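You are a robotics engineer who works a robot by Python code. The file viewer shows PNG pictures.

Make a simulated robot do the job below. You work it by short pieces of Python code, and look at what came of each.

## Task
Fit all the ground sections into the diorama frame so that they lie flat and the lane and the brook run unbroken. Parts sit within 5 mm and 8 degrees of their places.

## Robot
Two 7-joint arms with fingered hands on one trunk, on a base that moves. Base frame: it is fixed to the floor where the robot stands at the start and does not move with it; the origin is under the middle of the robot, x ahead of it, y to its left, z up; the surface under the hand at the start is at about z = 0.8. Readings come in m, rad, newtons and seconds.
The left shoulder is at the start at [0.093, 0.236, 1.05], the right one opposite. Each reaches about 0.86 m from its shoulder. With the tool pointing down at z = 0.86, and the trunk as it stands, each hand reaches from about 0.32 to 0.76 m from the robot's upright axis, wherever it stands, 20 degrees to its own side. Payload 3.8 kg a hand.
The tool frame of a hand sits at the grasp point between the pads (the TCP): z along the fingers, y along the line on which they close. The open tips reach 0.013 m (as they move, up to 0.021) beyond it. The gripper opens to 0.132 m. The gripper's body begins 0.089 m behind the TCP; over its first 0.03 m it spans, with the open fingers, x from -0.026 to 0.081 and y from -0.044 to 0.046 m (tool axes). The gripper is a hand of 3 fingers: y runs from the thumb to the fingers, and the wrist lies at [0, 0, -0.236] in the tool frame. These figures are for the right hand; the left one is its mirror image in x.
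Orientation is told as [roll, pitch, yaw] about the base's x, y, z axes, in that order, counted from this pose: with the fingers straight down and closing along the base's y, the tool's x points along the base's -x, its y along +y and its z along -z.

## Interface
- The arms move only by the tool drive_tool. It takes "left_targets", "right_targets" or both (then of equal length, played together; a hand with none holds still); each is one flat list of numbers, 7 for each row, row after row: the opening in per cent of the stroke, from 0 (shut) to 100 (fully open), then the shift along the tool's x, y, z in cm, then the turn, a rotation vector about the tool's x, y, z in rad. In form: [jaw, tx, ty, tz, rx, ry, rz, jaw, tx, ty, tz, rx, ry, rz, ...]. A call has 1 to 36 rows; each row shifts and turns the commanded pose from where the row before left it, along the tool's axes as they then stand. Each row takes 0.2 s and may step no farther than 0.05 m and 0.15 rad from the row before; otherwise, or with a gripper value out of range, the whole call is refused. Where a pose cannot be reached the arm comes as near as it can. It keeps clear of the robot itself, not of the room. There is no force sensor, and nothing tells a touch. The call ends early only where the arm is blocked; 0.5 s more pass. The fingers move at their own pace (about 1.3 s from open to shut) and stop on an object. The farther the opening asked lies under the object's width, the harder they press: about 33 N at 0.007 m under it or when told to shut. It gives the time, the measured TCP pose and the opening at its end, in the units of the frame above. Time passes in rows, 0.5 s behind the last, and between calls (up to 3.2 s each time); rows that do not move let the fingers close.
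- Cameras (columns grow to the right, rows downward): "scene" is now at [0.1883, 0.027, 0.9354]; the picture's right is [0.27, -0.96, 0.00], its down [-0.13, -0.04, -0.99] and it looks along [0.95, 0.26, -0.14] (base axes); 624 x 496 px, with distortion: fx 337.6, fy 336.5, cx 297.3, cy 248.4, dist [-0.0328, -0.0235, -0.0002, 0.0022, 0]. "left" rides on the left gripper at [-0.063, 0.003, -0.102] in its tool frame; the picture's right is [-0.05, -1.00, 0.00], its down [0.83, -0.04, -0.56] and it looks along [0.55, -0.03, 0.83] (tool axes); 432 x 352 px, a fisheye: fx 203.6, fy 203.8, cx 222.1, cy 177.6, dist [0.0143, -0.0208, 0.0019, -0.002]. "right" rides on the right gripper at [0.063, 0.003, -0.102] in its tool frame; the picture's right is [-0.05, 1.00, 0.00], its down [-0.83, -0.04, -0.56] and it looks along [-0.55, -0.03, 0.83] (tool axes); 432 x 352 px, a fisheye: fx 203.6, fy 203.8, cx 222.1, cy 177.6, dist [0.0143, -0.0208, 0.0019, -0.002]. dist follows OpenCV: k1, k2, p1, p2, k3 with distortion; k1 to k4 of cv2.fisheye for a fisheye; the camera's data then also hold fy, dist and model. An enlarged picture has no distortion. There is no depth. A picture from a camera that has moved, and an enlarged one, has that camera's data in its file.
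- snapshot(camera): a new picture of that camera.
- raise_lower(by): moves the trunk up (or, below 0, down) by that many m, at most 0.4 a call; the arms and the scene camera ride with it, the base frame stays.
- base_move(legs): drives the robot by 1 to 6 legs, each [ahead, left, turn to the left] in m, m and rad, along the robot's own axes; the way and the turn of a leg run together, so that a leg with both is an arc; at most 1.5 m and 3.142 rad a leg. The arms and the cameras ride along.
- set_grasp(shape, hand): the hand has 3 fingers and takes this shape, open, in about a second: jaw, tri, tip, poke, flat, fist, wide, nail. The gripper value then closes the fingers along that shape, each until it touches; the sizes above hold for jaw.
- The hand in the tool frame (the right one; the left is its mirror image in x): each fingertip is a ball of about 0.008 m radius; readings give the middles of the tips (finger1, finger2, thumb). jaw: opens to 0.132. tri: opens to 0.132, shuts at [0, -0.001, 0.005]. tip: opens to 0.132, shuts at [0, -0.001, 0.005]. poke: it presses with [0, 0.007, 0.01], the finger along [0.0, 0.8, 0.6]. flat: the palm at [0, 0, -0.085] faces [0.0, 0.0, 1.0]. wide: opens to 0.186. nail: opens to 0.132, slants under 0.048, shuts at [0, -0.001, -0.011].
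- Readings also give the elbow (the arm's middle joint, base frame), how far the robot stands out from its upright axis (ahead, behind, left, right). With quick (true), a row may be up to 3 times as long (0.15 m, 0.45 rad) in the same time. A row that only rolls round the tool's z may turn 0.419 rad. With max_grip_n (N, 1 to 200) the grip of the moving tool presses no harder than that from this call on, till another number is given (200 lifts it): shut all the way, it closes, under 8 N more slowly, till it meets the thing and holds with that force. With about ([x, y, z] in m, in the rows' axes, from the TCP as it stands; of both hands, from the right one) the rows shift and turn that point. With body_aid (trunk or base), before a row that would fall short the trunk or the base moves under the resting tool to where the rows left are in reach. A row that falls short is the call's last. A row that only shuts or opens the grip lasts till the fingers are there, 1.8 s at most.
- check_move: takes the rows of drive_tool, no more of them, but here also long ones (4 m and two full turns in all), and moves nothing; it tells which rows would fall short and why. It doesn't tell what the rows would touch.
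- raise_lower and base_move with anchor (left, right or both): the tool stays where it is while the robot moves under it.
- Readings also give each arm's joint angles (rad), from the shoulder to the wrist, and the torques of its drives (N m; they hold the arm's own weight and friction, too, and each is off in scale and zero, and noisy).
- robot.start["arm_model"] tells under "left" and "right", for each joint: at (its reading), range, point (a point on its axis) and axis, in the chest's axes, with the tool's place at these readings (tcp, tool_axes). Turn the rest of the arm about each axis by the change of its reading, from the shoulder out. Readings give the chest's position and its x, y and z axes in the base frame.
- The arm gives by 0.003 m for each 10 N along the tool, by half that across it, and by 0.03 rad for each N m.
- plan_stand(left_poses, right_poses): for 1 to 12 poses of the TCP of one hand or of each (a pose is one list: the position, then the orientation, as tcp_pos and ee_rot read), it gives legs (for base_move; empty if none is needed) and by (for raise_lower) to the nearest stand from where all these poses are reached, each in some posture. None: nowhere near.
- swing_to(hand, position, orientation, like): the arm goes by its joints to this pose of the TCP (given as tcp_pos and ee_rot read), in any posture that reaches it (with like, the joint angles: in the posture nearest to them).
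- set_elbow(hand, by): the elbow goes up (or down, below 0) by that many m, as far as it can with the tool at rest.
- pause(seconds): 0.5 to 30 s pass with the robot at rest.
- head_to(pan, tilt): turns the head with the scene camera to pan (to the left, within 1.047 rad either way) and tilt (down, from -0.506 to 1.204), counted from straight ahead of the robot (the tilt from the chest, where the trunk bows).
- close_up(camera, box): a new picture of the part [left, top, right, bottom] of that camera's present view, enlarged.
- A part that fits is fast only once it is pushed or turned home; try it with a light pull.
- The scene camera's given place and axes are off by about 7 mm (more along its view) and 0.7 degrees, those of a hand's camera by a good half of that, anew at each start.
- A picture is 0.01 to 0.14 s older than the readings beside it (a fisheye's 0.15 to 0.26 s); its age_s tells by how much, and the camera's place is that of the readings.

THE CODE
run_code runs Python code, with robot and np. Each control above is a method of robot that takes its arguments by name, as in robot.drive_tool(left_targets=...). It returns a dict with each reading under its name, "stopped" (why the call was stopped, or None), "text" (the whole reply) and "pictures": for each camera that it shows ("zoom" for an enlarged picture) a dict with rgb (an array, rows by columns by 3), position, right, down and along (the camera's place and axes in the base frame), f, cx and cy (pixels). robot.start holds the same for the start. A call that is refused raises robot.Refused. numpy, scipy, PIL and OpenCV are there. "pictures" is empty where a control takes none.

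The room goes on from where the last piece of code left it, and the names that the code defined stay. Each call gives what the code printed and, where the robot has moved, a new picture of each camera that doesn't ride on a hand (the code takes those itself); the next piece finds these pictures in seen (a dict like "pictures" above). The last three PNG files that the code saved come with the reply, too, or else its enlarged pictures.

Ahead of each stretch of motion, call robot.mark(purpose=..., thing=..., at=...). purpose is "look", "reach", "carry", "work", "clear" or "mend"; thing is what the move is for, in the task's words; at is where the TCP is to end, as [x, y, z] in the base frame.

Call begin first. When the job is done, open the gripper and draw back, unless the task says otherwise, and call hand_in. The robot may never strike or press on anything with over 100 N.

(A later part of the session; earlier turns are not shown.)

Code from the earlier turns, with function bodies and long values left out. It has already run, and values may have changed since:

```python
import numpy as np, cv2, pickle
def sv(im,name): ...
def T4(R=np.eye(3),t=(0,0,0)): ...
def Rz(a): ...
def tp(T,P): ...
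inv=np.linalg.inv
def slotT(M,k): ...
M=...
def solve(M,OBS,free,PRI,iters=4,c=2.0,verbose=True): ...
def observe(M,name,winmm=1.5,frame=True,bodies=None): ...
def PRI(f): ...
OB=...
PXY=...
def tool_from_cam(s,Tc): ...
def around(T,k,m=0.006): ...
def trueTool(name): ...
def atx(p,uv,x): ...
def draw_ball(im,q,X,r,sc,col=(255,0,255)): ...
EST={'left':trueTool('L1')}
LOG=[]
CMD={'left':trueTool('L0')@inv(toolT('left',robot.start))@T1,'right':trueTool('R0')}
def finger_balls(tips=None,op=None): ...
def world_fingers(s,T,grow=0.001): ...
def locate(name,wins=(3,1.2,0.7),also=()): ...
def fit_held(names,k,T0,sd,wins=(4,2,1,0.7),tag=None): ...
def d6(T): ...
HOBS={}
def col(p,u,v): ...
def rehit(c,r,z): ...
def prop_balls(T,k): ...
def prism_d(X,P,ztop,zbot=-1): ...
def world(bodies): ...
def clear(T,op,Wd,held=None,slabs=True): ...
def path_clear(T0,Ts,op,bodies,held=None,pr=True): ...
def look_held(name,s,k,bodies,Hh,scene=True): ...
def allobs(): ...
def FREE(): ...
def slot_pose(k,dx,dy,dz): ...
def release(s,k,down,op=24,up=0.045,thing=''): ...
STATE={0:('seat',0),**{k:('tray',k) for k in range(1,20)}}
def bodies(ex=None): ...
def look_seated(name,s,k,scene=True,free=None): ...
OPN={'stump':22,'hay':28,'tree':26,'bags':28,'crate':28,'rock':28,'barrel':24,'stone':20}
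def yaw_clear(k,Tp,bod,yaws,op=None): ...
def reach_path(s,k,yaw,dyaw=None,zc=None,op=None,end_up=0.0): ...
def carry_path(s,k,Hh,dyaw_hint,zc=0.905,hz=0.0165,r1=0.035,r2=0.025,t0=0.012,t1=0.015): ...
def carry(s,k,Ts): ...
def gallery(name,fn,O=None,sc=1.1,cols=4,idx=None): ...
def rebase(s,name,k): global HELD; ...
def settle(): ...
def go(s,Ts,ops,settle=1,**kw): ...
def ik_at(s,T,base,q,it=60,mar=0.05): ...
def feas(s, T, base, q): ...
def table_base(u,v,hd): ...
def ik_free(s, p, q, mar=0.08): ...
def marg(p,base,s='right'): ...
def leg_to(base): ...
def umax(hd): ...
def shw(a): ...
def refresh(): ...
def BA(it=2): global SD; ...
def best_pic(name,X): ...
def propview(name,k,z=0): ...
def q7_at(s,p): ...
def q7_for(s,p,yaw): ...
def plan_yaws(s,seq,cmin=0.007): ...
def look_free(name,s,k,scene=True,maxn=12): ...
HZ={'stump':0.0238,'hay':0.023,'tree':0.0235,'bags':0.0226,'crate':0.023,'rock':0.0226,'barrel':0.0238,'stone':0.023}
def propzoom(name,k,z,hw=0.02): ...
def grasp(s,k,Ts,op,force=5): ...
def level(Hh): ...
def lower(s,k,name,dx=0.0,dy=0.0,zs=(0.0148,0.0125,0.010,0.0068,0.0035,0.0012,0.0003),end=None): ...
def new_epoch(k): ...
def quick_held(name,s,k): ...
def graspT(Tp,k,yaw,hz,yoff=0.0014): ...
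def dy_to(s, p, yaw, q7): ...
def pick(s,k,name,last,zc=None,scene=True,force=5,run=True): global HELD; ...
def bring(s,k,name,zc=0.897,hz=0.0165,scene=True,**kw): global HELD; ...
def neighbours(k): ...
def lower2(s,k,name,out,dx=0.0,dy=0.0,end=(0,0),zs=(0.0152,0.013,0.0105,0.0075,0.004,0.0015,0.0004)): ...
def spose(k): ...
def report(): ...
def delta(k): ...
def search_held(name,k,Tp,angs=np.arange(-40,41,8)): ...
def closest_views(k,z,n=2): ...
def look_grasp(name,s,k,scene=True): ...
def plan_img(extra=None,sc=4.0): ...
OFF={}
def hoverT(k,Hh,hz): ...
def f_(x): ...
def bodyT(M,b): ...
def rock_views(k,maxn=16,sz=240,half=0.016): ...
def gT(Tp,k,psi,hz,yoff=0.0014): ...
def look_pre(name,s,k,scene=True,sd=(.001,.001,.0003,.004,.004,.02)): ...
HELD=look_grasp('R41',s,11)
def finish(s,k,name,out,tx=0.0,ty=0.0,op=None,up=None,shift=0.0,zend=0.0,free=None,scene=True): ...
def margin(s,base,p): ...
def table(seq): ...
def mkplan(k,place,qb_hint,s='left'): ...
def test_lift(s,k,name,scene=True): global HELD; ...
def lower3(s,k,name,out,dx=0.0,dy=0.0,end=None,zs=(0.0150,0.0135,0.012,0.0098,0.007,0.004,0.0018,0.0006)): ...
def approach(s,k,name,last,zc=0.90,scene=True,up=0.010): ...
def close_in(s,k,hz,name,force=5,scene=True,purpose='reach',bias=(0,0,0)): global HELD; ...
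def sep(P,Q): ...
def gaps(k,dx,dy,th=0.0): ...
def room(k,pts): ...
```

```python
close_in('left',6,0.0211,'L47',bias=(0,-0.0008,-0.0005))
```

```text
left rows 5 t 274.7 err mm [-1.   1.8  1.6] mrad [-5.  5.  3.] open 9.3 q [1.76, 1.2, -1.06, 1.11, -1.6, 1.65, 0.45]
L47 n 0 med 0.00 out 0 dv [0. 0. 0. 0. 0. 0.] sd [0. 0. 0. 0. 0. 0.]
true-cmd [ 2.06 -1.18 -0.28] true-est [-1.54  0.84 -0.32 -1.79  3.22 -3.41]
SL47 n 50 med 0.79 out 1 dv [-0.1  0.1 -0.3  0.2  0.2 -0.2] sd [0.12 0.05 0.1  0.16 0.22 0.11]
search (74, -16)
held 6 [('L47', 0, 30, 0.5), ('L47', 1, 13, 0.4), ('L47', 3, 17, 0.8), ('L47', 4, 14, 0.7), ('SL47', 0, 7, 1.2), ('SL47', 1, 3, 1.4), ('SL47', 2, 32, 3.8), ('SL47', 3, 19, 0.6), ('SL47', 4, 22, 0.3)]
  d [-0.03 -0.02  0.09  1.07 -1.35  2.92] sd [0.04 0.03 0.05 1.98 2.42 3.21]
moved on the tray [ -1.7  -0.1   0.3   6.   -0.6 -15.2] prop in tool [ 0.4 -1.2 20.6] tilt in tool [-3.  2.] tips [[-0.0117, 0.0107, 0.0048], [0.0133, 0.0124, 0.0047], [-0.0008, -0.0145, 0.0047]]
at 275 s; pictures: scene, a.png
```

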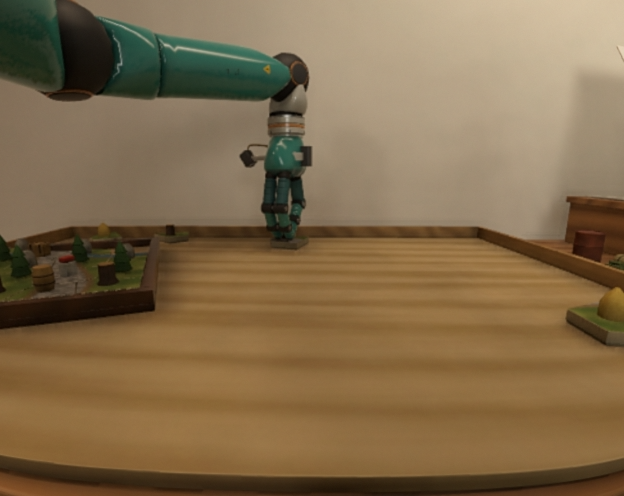

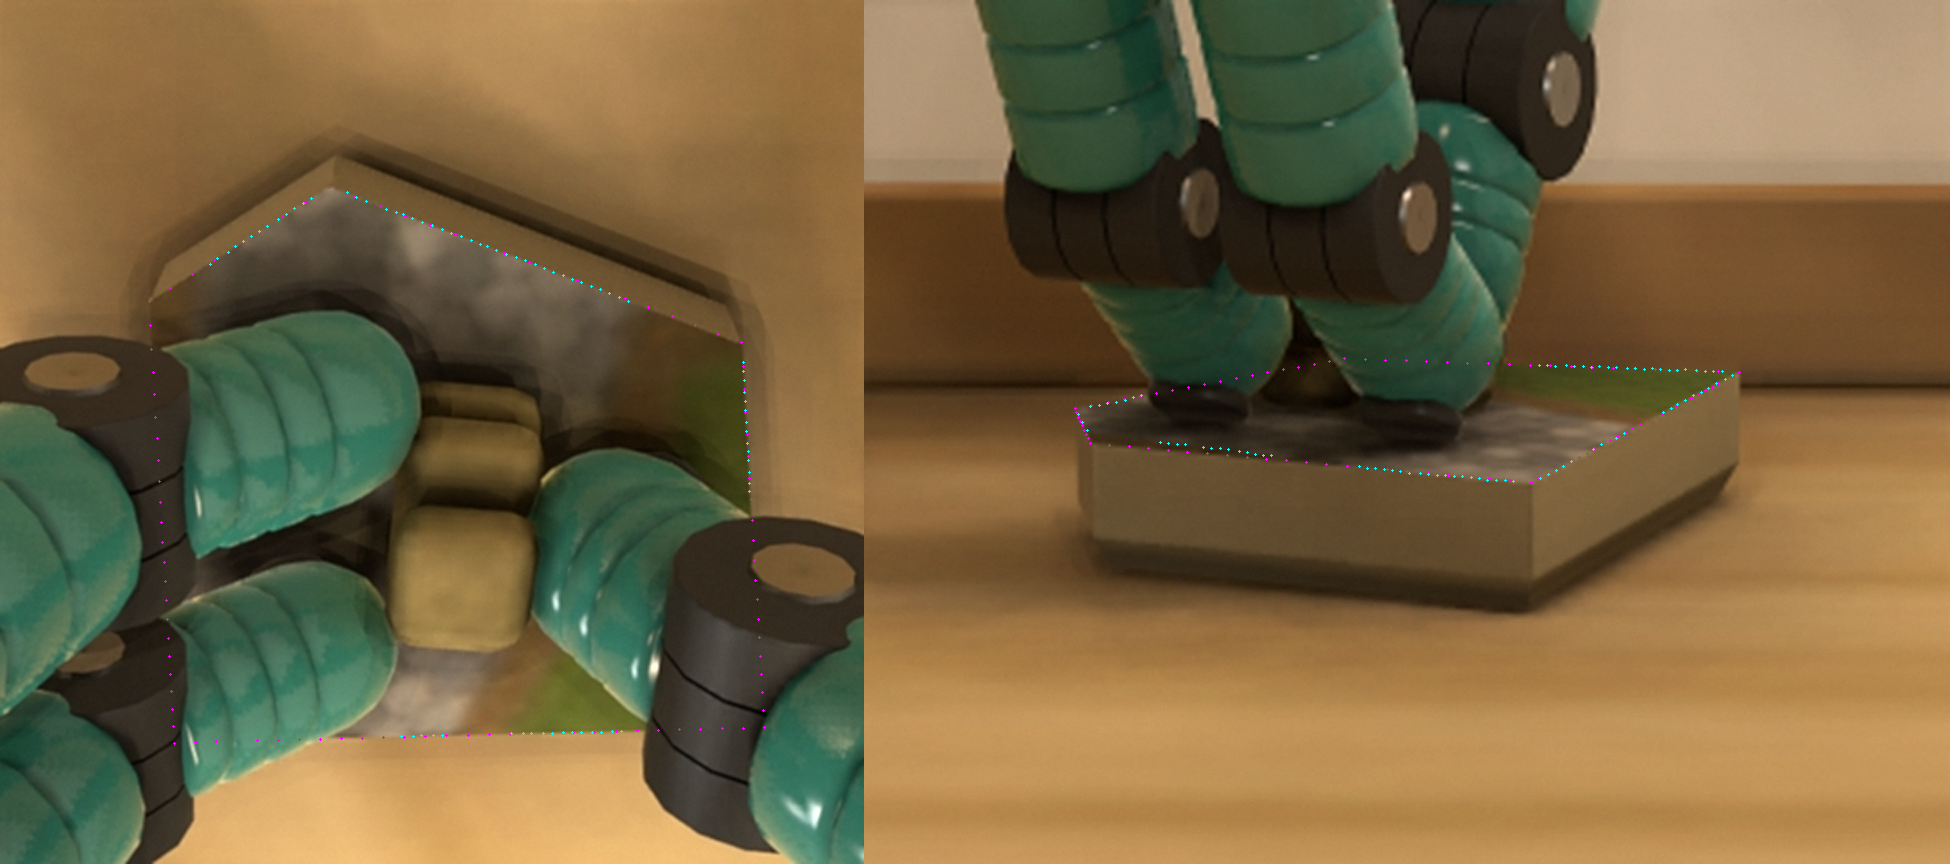

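```python
OFF[6]=(0.0012,0.0010)
bring('left',6,'L48',zc=0.90,hz=0.018)
```

```text
turn 132 rows 21
 clr f 50 50 50 50 50 50 50 50 50 50 66 60 58 58 58 60 53 49 44 29 23
 clr h 50 50 50 50 50 50 50 50 50 50 48 45 45 45 45 43 36 31 26 16 6(rim)
left rows 21 t 279.3 err mm [ 0.8 -1.3  0.7] mrad [-1.  2. -3.] open 8.8 q [1.49, 2.17, -1.28, 1.72, -1.17, 1.3, 2.37]
L48 n 50 med 1.00 out 3 dv [ 0.9 -0.1 -0.1 -0.4  0.7 -0.8] sd [0.04 0.03 0.02 0.2  0.23 0.17]
true-cmd [ 1.64 -1.79  0.11] true-est [-0.27  0.25 -0.57  0.61 -2.11  2.38]
held 6 [('L48', 0, 30, 0.1), ('L48', 1, 14, 0.4), ('L48', 3, 18, 0.3), ('L48', 4, 13, 0.7)]
  d [  0.1   -0.1   -0.12 -16.78  13.85   3.16] sd [ 0.1   0.2   0.48  8.15 14.04  6.88]
SL48 n 51 med 0.70 out 1 dv [-0.2  0.1 -0.4 -0.1  0.2 -0.1] sd [0.12 0.05 0.1  0.16 0.23 0.11]
held 6 [('L48', 0, 30, 0.4), ('L48', 1, 14, 0.8), ('L48', 3, 18, 0.3), ('L48', 4, 13, 1.3), ('SL48', 0, 25, 0.2), ('SL48', 1, 13, 0.3), ('SL48', 2, 10, 1.8), ('SL48', 3, 19, 0.6), ('SL48', 4, 10, 0.4)]
  d [  0.11  -0.22   0.15 -22.44  12.58   1.29] sd [0.05 0.03 0.05 1.55 2.32 3.26]
held vs slot [  1.53   0.45  18.71 -24.47  13.39  -1.11]  slip [  0.1  -0.2   0.2 -22.4  12.6   1.3]
at 280 s; pictures: scene, a.png
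```

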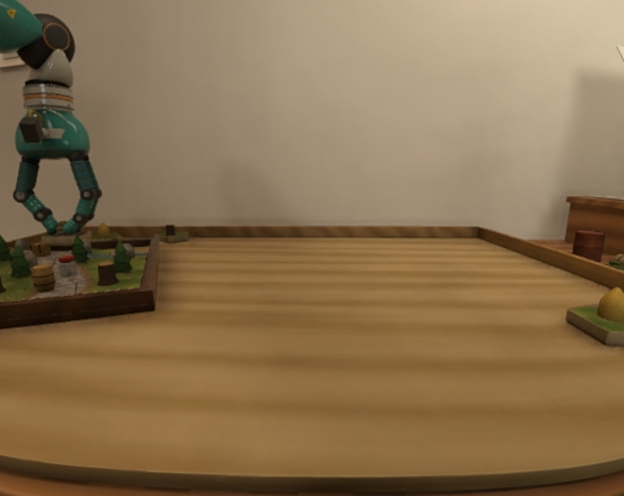

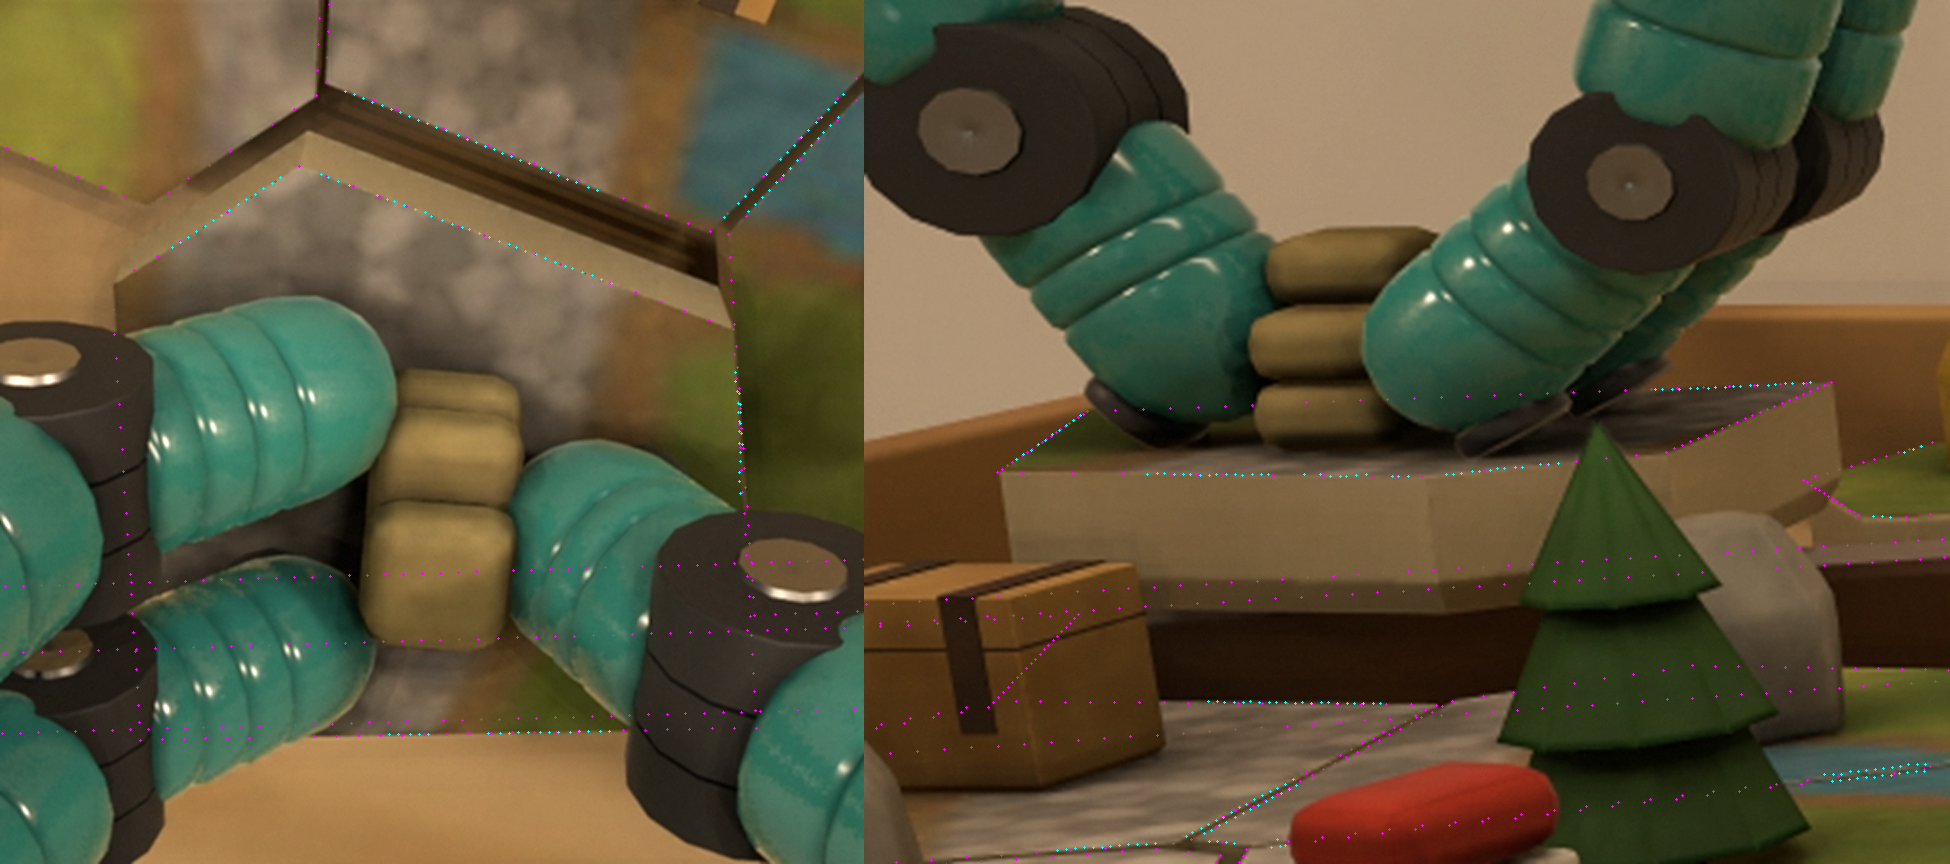

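```python
for n,s_,C,T,R in LOG:
    if s_=='left' and n[1:].isdigit() and int(n[1:])>=20: print(n,((T[:3,3]-C[:3,3])*1000).round(1),end='; ')
lower3('left',6,'L48','L49',dx=0.0,dy=-0.0009,end=(-0.0004,-0.0008),zs=(0.0168,0.0148,0.013,0.0112,0.009,0.0065,0.0038,0.0016,0.0002))
```

```text
L21 [2.3 1.2 0.9]; L23 [ 1.6  0.4 -1.1]; L24 [ 1.6  0.1 -0.2]; L25 [ 1.9 -0.4 -0.5]; L26 [ 1.8 -2.1  1.1]; L27 [ 2.9 -2.3  1.3]; L28 [-0.4 -1.2 -0.4]; L29 [ 1.1 -1.   0.8]; L30 [ 1.6 -0.7  0.5]; L31 [ 1.8 -1.8 -1.2]; L32 [ 1.  -1.5  0.6]; L33 [-1.7 -0.6 -0.1]; L34 [ 0.1 -1.5  0.5]; L35 [ 1.1 -1.7 -0. ]; L36 [ 3.4 -1.4 -0.2]; L37 [ 3.  -0.8  0.6]; L38 [ 1.2 -3.7  0.1]; L39 [ 1.6 -1.5  0.2]; L40 [ 2.4 -2.  -0.4]; L41 [ 2.3 -0.2  1.2]; L42 [ 2.9 -1.   1.3]; L43 [ 0.9 -1.  -0.4]; L44 [ 2.7 -1.6  0.3]; L45 [ 1.5 -1.3  0.9]; L46 [ 2.7 -2.8 -0.6]; L47 [ 2.1 -1.2 -0.3]; L48 [ 1.6 -1.8  0.1]; held vs slot [  1.53   0.45  18.71 -24.47  13.39  -1.11]
left rows 9 t 281.9 err mm [1.2 1.  0.8] mrad [ 4.  1. -0.] open 8.9 q [1.46, 2.18, -1.31, 1.76, -1.19, 1.21, 2.38]
L49 n 12 med 0.50 out 0 dv [ 0.   0.4 -0.1 -0.7  0.8  0.6] sd [0.22 0.09 0.08 0.31 1.06 0.29]
true-est [ 0.84 -0.41  0.16  5.33 -0.47  0.94]
held 6 [('L49', 0, 31, 1.3), ('L49', 1, 14, 0.7), ('L49', 3, 16, 0.6), ('L49', 4, 11, 0.7)]
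  d [ -0.25  -0.35   0.84 -13.46  18.32   7.18] sd [0.07 0.11 0.24 4.47 8.33 5.1 ]
held vs slot [ -1.09  -0.27   0.89 -13.42  23.7    6.38]  slip [ -0.3  -0.3   0.8 -13.5  18.3   7.2]
at 282 s; pictures: scene, a.png
```

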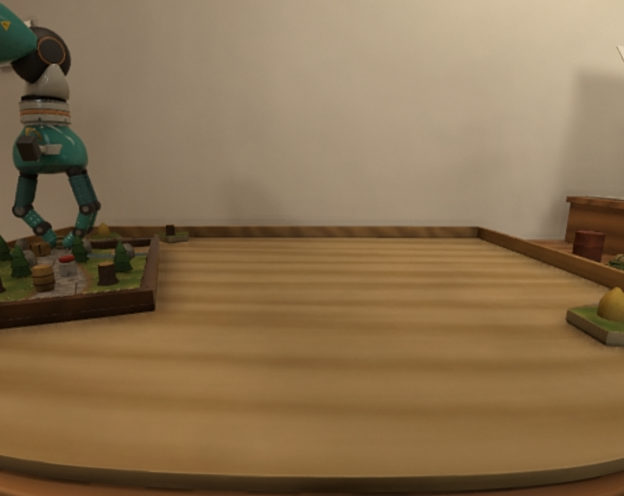

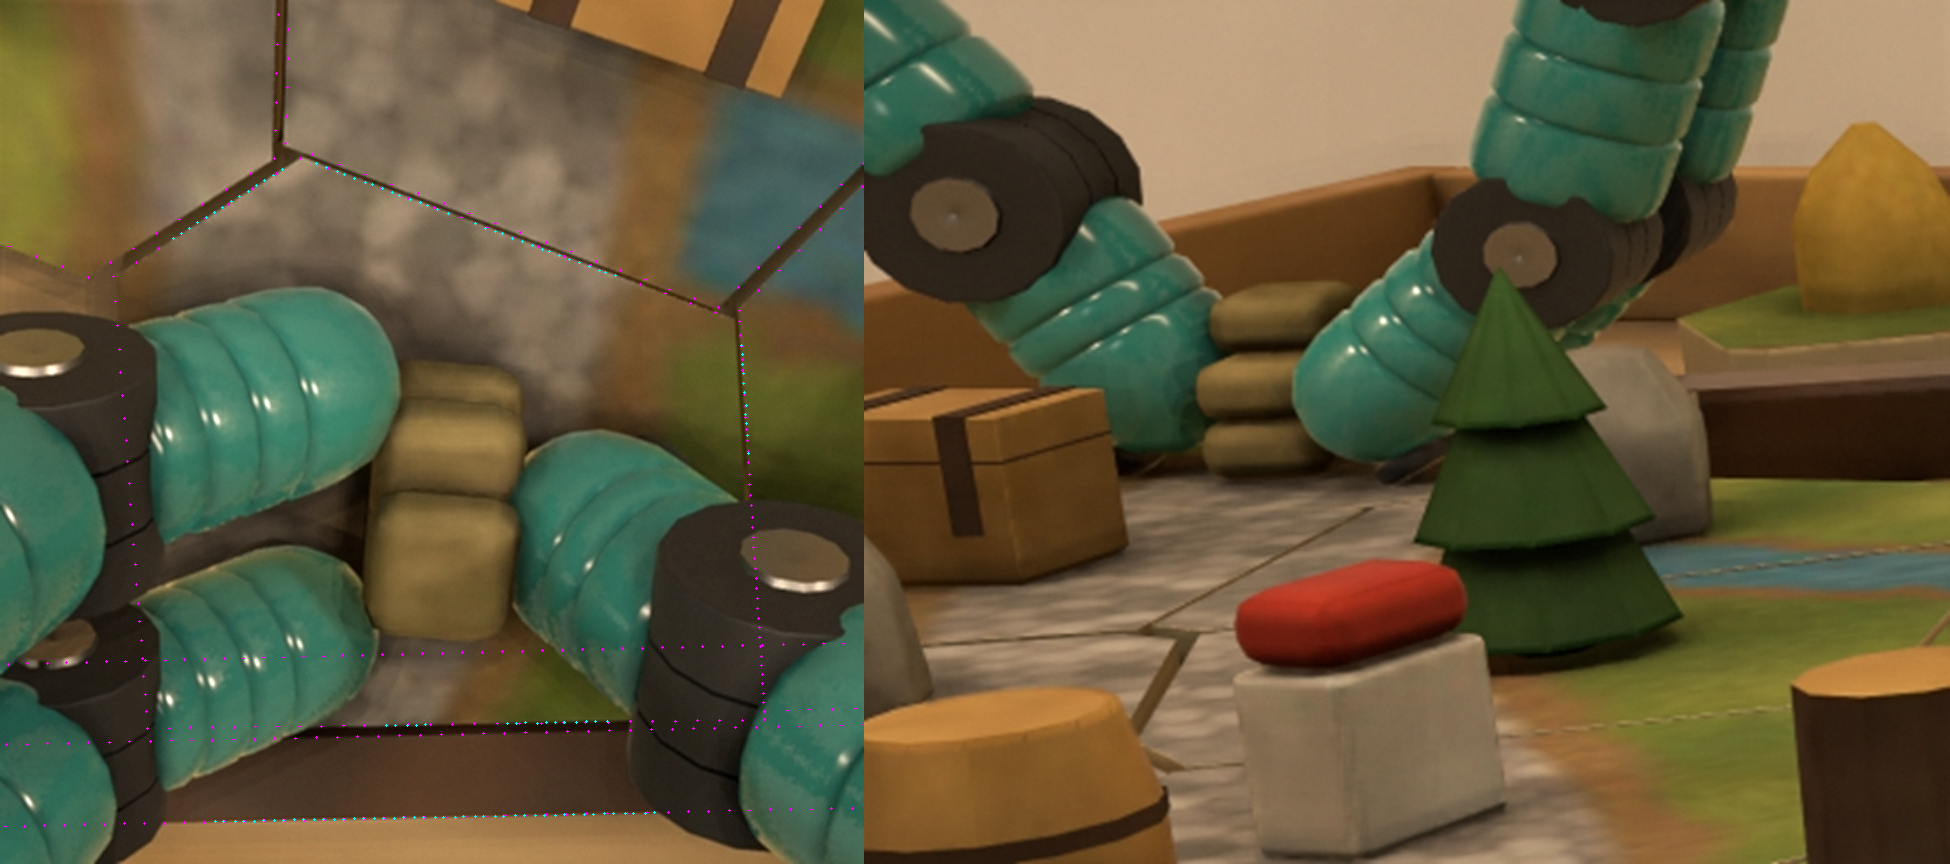

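```python
finish('left',6,'L49','L50',tx=-0.7e-3,ty=-0.1e-3,op=21,zend=0.0002,up=0.05)
```

```text
now [-0.99 -0.13  0.3   0.03  5.37  6.34] move [ 0.19 -0.17 -0.1 ]
left rows 7 t 284.9 err mm [-0.3  0.3  2.1] mrad [-1. -3.  7.] open 20.4 q [1.53, 2.21, -1.24, 1.73, -1.17, 1.36, 2.37]
L50 59 dv [-0.2  0.4 -0.1 -0.2  1.2  0.1] true-cmd [ 1.98 -0.39  0.1 ] true-est [ 0.13 -0.8  -0.14 -2.3   1.14 -6.55]
s_6 [-0.87  0.18 -0.63] sd [0.04 0.03 2.22]
s2_7_3 [ 0.65 -0.09 -0.95] sd [0.04 0.04 2.74]
s2_8_1 [-0.45 -0.63  3.12] sd [0.03 0.03 1.78]
s2_11_4 [ 0.74  0.89 -3.24] sd [0.03 0.03 1.66]
out [('L50', (('seat2', 16, 1), 1), 4.3), ('L50', (('seat2', 16, 1), 3), -9.9), ('SL50', ('frame', ('ib', 2)), 4.2)]
obs 8814 med 0.43 out 85
seated {1: [-0.6, -0.1, 0.8], 2: [0.3, 0.4, 3.8], 5: [-0.2, -0.8, 3.9], 6: [-0.9, 0.2, -0.6], 7: [0.6, -0.1, -1.1], 8: [-0.5, -0.6, 3.2], 9: [-0.0, -0.5, -0.1], 10: [0.1, 0.1, 1.6], 11: [0.7, 0.9, -3.2], 12: [0.1, -0.3, -4.8], 13: [-0.6, 0.1, 0.4], 14: [0.2, -0.1, -8.7], 15: [0.1, -0.9, -5.7], 16: [0.2, -0.1, 0.1], 18: [-0.2, -1.0, -1.8], 19: [0.1, 0.3, -5.9]}
at 285 s; pictures: scene, a.png
```

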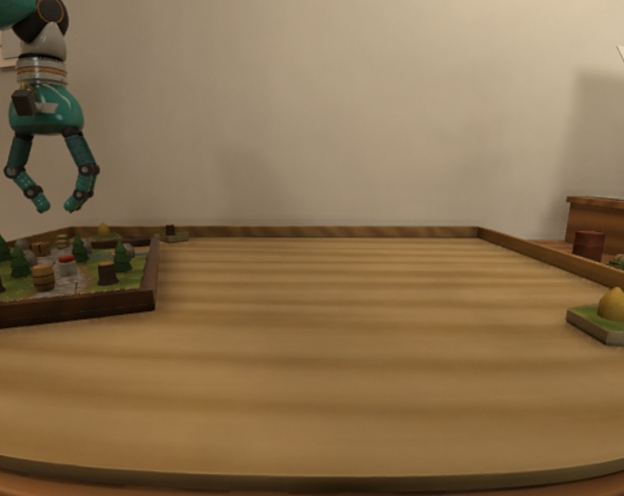

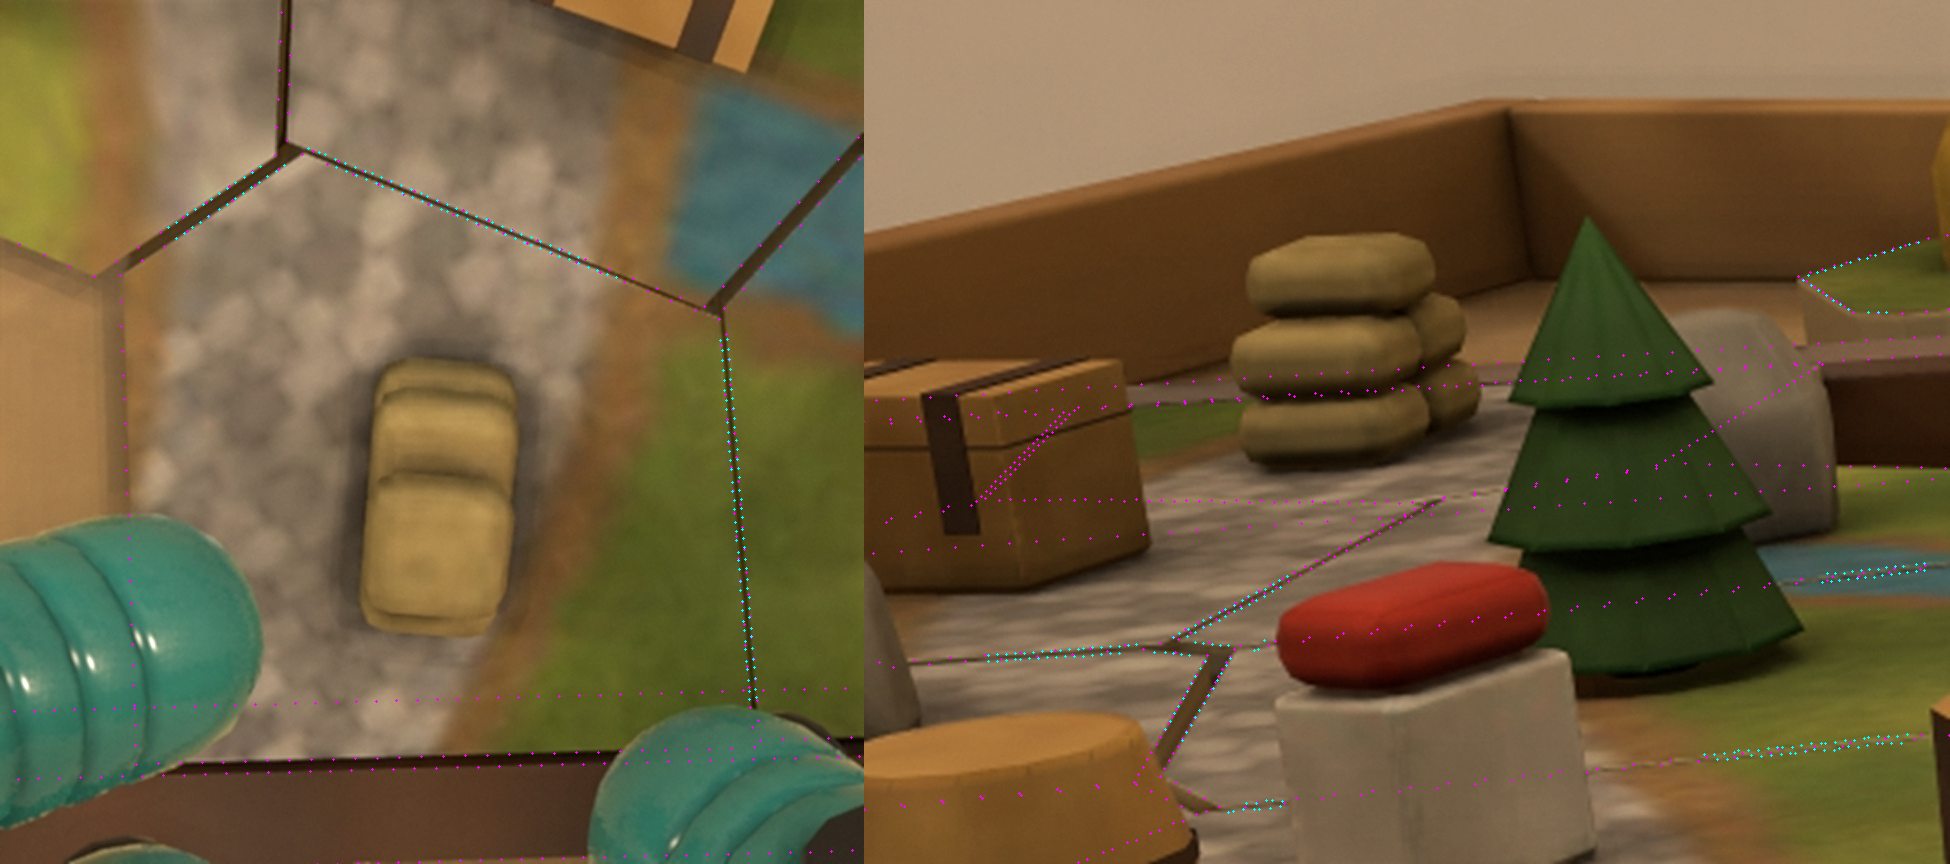

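```python
room(17,[(0,0),(0,0.2),(1,0),(2,0),(3,-0.5),(4,-0.7)]); HZ['hay']=0.022
Y=np.radians(np.arange(-180,-124,5)); print(dict(zip(np.arange(-180,-124,5).tolist(),(yaw_clear(17,slotT(M,17),bodies(17),Y,op=25)*1000).round(0).tolist())))
approach('left',17,'L51','L50',zc=0.905)
```

```text
(0, 0) {6: np.float64(1.8), 11: np.float64(-0.3), 'T': np.float64(0.2)}
(0, 0.2) {6: np.float64(1.7), 11: np.float64(-0.1), 'T': np.float64(0.0)}
(1, 0) {6: np.float64(2.8), 11: np.float64(0.1), 'T': np.float64(0.2)}
(2, 0) {6: np.float64(3.8), 11: np.float64(0.5), 'T': np.float64(0.2)}
(3, -0.5) {6: np.float64(4.8), 11: np.float64(0.5), 'T': np.float64(0.7)}
(4, -0.7) {6: np.float64(5.8), 11: np.float64(0.8), 'T': np.float64(0.9)}
{-180: 15.0, -175: 16.0, -170: 14.0, -165: 13.0, -160: 11.0, -155: 10.0, -150: 10.0, -145: 10.0, -140: 10.0, -135: 10.0, -130: 11.0, -125: 13.0}
 clr f 33 36 41 44 44 48 60 77 50 50 50 50 50 50 50 50 50 50 50
turn -108 rows 19
left rows 19 t 289.6 err mm [-2.3 -1.3  0.9] mrad [ 1. -2. -0.] open 29.3 q [2.0, 0.63, -1.18, 1.56, -1.58, 1.68, 1.92]
L51 n 4 med 0.43 out 0 dv [ 1.4  0.6 -0.7 -1.4  1.2  1.1] sd [0.27 0.28 0.18 1.78 1.75 1.55]
true-cmd [ 2.32 -1.2  -0.19] true-est [ 0.02  2.42 -0.25  2.3   2.01 -0.28]
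SL51 n 50 med 0.60 out 1 dv [-0.1  0.  -0.3  0.1  0.1 -0.2] sd [0.12 0.05 0.1  0.15 0.22 0.11]
prop in tool [-0.1 -0.9 32.3] tilt [ 2. -2.]
at 290 s; pictures: scene, a.png
```

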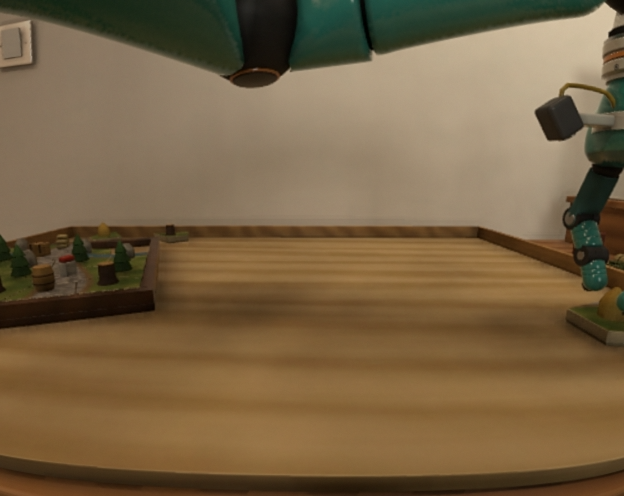

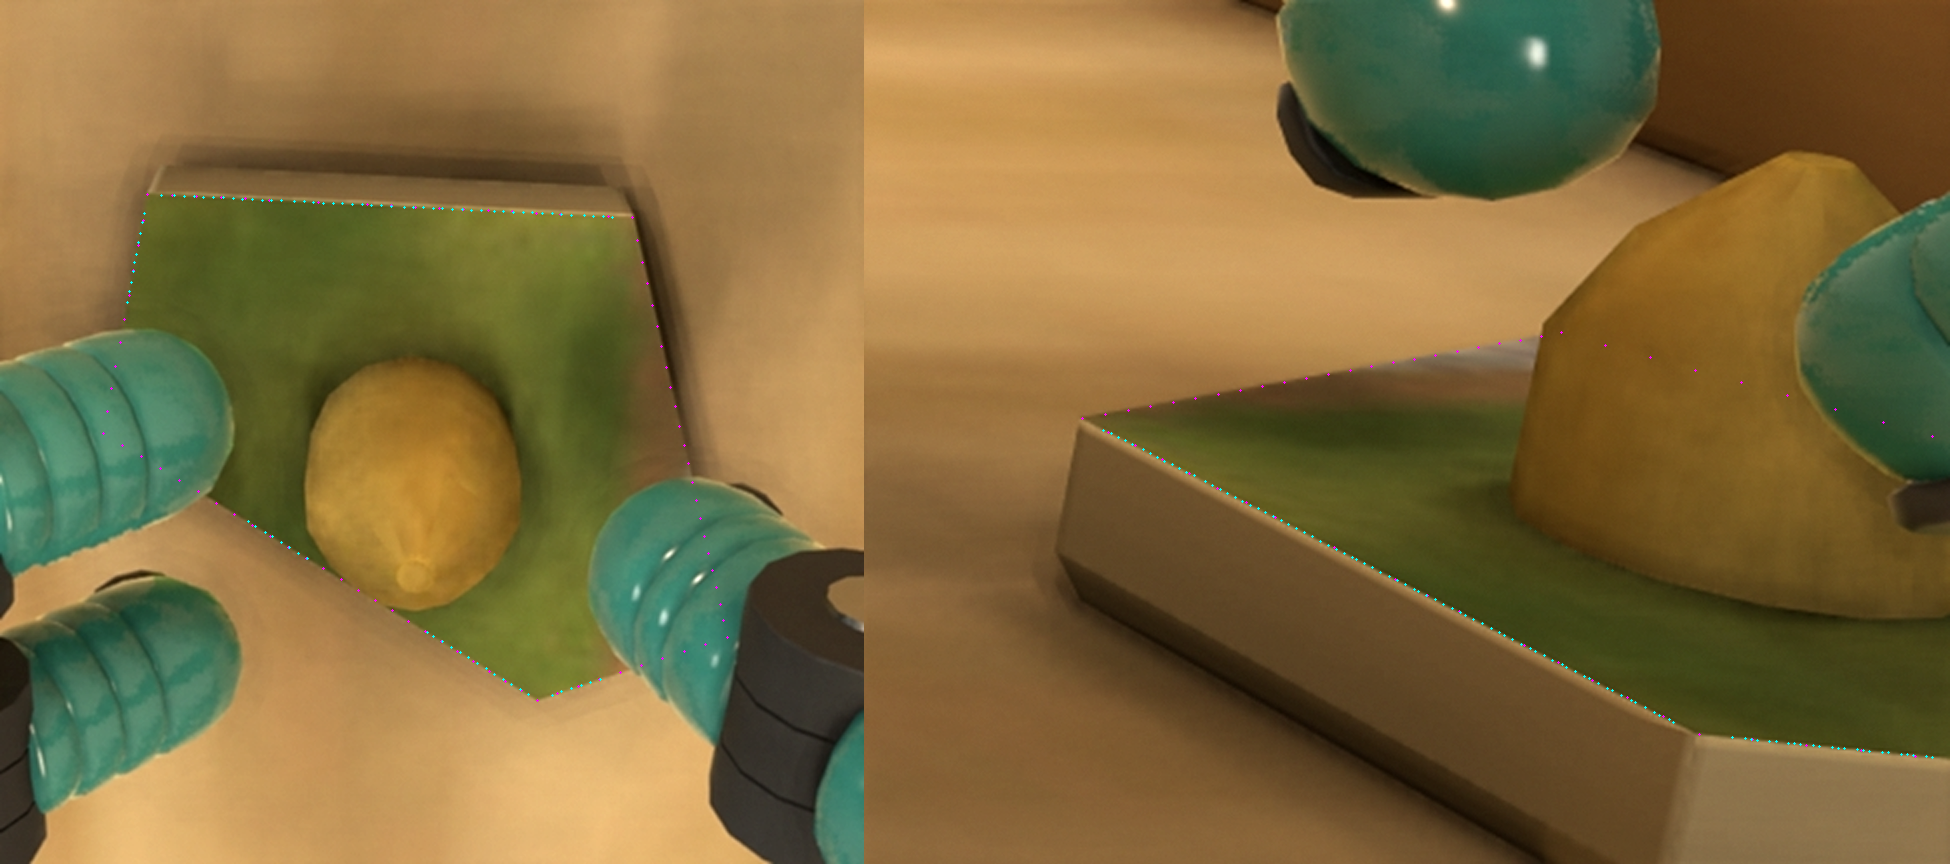

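```python
close_in('left',17,0.0219,'L52')
```

```text
left rows 5 t 292.8 err mm [-1.4 -1.1  1.9] mrad [-1. -3. -0.] open 11.9 q [1.99, 0.63, -1.19, 1.55, -1.6, 1.67, 1.91]
L52 n 0 med 0.00 out 0 dv [0. 0. 0. 0. 0. 0.] sd [0. 0. 0. 0. 0. 0.]
true-cmd [ 0.85 -1.85  0.97] true-est [ 0.19  1.59 -1.17  2.63  0.34  0.28]
SL52 n 48 med 0.82 out 1 dv [-0.2  0.1 -0.   0.1  0.  -0.2] sd [0.14 0.09 0.18 0.16 0.23 0.31]
search (74, 0)
held 17 [('L52', 0, 46, 0.9), ('L52', 1, 9, 0.7), ('L52', 2, 15, 1.4), ('L52', 3, 4, 0.5), ('SL52', 0, 75, 7.7), ('SL52', 1, 18, 0.6)]
  d [ -0.15  -0.07   0.33  -7.83 -20.2   -4.36] sd [0.05 0.05 0.1  2.23 6.03 2.42]
moved on the tray [  0.7  -0.3   0.6   6.7 -21.7  16. ] prop in tool [-0.2  0.6 22.4] tilt in tool [-15. -19.] tips [[-0.0124, 0.013, 0.0047], [0.0123, 0.0117, 0.0051], [0.0002, -0.0148, 0.0041]]
at 293 s; pictures: scene, a.png
```

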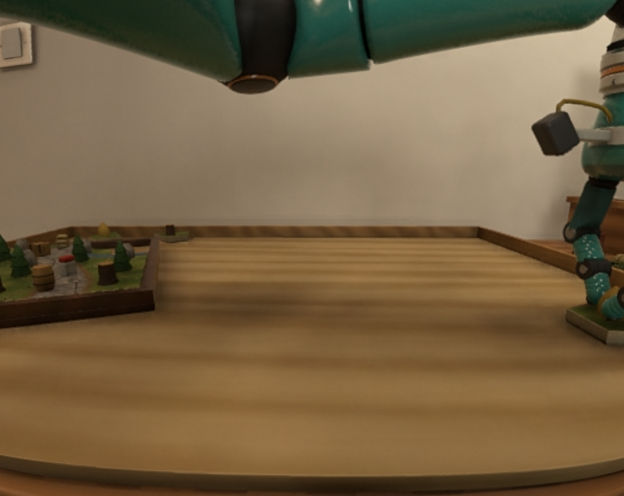

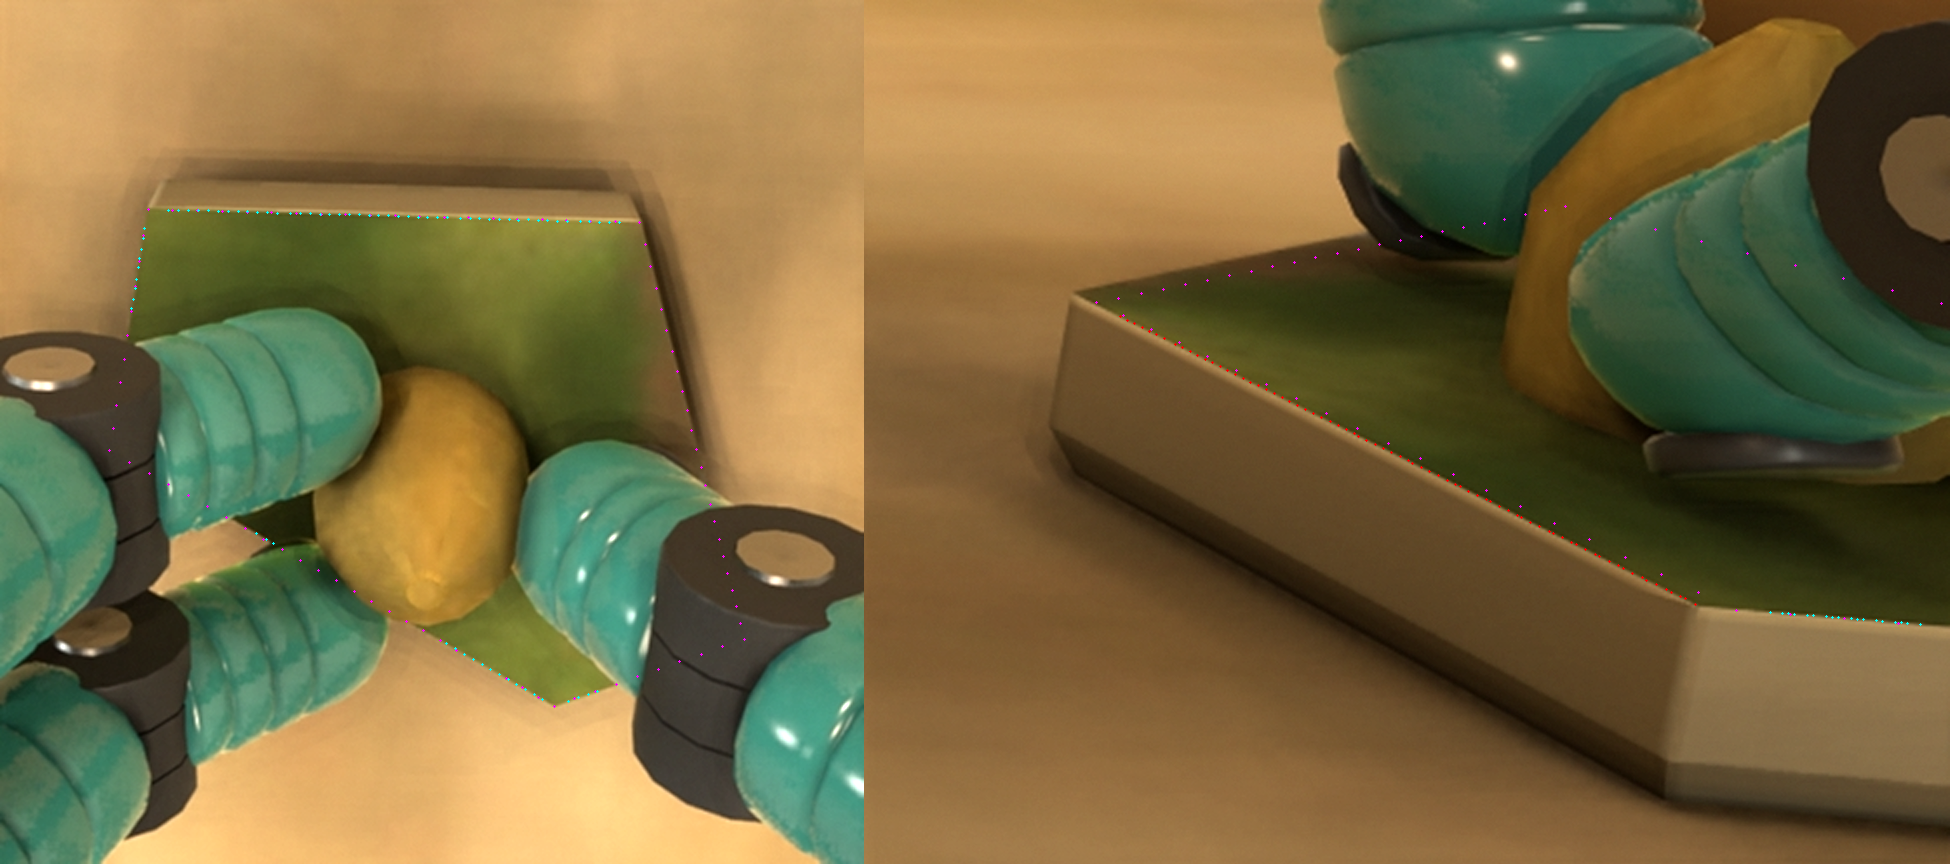

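```python
def refit_grasp(s,k,name):
    global HELD
    Tp=bodyT(M,STATE[k]); Tt=trueTool(name); d=d6(inv(Tp)@Tt@HELD); T0=Tp@T4(Rz(d[5]),(d[0],d[1],0))
    Th=fit_held([name,'S'+name],k,T0,[.002,.002,.0001,.001,.001,.03],wins=(2,),tag=name); b=('held',k,name)
    for w in (2,1,0.7):
        O=[o for n in (name,'S'+name) for o in observe(M,n,w,frame=False,bodies=[b])]; solve(M,O+OB[name],['h_'+name,'dv_'+name],PRI,iters=3,verbose=False)
    HOBS[name]=O; Tt=trueTool(name); Th=bodyT(M,b); HELD=inv(Tt)@Th; EST[s]=Tt
    print([(o['view'],o['key'][1],round(float(abs(o['r']).max()),1)) for o in O],'dv',(M['dv_'+name]*1000).round(1),'true-cmd',((Tt[:3,3]-CMD[s][:3,3])*1000).round(2),'prop in tool',(tp(HELD,[*PXY[k],0])*1000).round(1))
refit_grasp('left',17,'L52')
OFF[17]=(0.0055,-0.001)
bring('left',17,'L53',zc=0.903,hz=0.0175)
```

```text
held 17 [('L52', 0, 46, 2.3), ('L52', 1, 9, 0.3), ('L52', 2, 13, 1.1), ('L52', 3, 4, 4.2), ('SL52', 0, 75, 3.0), ('SL52', 1, 16, 11.0)]
  d [ 0.27  0.09  0.07  0.71 -0.47 -3.56] sd [0.05 0.05 0.08 0.96 0.99 2.34]
[('L52', 0, 0.7), ('L52', 1, 0.1), ('L52', 2, 0.5), ('SL52', 0, 0.2), ('SL52', 1, 0.8)] dv [ 1.6 -0.5  0.7  1.   1.8  0.3] true-cmd [ 2.47 -1.14  0.03] prop in tool [-0.4  0.6 22. ]
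turn 87 rows 18
 clr f 50 50 50 50 50 50 50 50 50 50 50 70 57 51 54 43 30 23
 clr h 50 50 50 50 50 50 50 50 50 50 50 49 31 31 31 25 15 6(slab11)
left rows 18 t 296.8 err mm [ 1.8 -0.3 -1.6] mrad [  4.   5. -11.] open 12.3 q [1.55, 2.03, -1.22, 1.71, -1.25, 1.39, 2.15]
L53 n 60 med 0.89 out 1 dv [-0.4  1.2  0.4 -0.8 -0.4  1.5] sd [0.04 0.03 0.02 0.17 0.24 0.17]
true-cmd [ 0.93 -1.29 -1.19] true-est [ 1.41  0.74  2.32  0.64 -4.    6.05]
held 17 [('L53', 0, 47, 0.4), ('L53', 1, 9, 0.2), ('L53', 2, 15, 0.4), ('L53', 3, 4, 0.2)]
  d [  0.59   0.17  -0.86  -4.11 -33.21  -5.81] sd [ 0.21  0.19  0.6  11.58  8.    4.34]
SL53 n 46 med 0.66 out 0 dv [-0.2  0.2  0.1  0.1 -0.   0.4] sd [0.15 0.11 0.18 0.18 0.26 0.3 ]
held 17 [('L53', 0, 47, 0.6), ('L53', 1, 9, 0.7), ('L53', 2, 13, 0.9), ('L53', 3, 4, 1.0), ('SL53', 0, 53, 0.2), ('SL53', 1, 24, 0.9), ('SL53', 2, 13, 1.5), ('SL53', 4, 7, 3.7)]
  d [ 4.200e-01  3.000e-02 -3.800e-01 -1.795e+01 -4.518e+01 -1.165e+01] sd [0.05 0.04 0.06 2.1  3.19 2.31]
held vs slot [  7.15  -0.1   14.79 -21.44 -42.8  -17.58]  slip [  0.4   0.   -0.4 -18.  -45.2 -11.7]
at 297 s; pictures: scene, a.png
```

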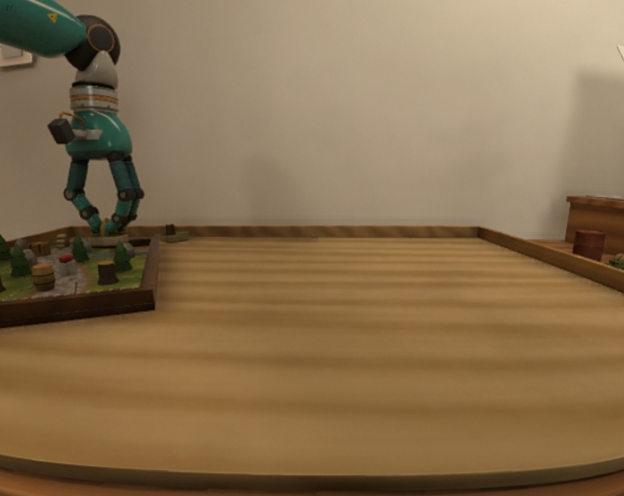

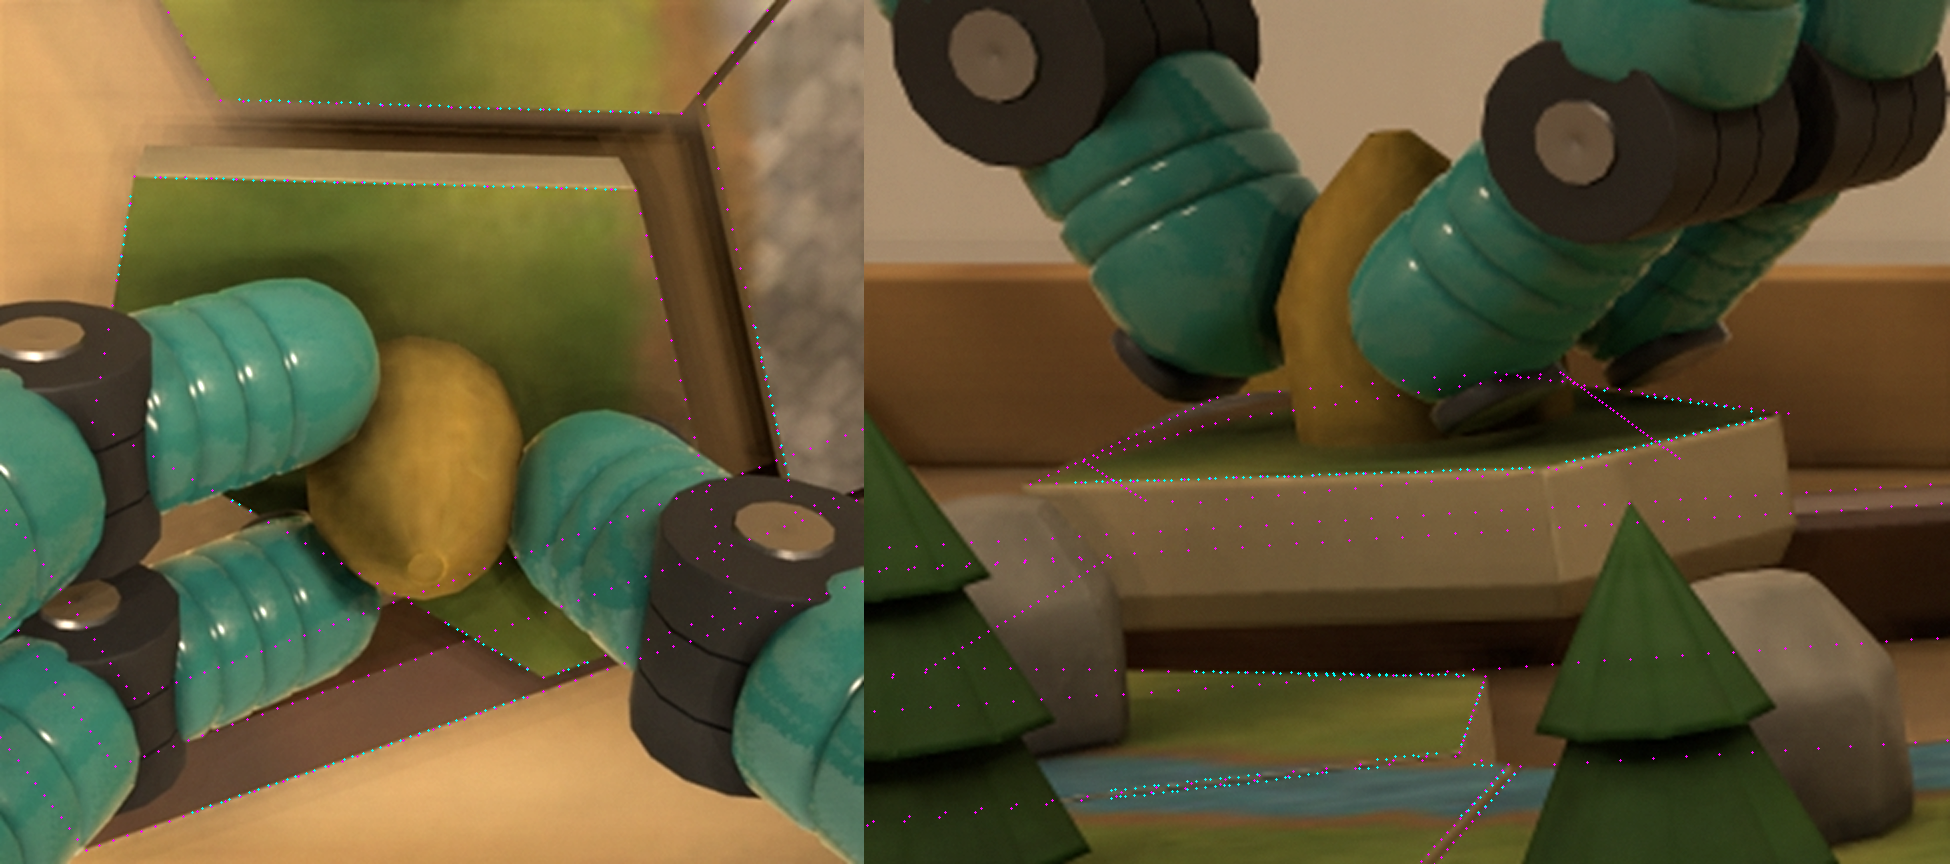

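```python
lower3('left',17,'L53','L54',dx=0.0045,dy=-0.0019,end=(-0.0009,-0.0009),zs=(0.0138,0.0122,0.0098,0.0075,0.0055,0.0037,0.002,0.0008,0.0))
```

```text
held vs slot [  7.15  -0.1   14.79 -21.44 -42.8  -17.58]
left rows 10 t 299.6 err mm [ 0.6 -0.9  2. ] mrad [-4. -5. -0.] open 12.3 q [1.52, 2.03, -1.23, 1.74, -1.3, 1.36, 2.2]
L54 n 16 med 0.55 out 0 dv [-0.7  0.8 -0.  -1.6  1.4  0.2] sd [0.11 0.05 0.06 0.23 0.55 0.18]
true-est [-0.12  0.4  -0.99 -2.28  3.65 -1.92]
held 17 [('L54', 0, 48, 0.7), ('L54', 1, 9, 0.2), ('L54', 2, 15, 1.3), ('L54', 3, 4, 0.1)]
  d [ 0.09  0.11 -0.05  7.82  5.93  2.31] sd [0.1  0.11 0.32 6.32 7.11 3.  ]
held vs slot [-0.37 -1.04  0.91 10.22  2.27  4.07]  slip [ 0.1  0.1 -0.1  7.8  5.9  2.3]
at 300 s; pictures: scene, a.png
```

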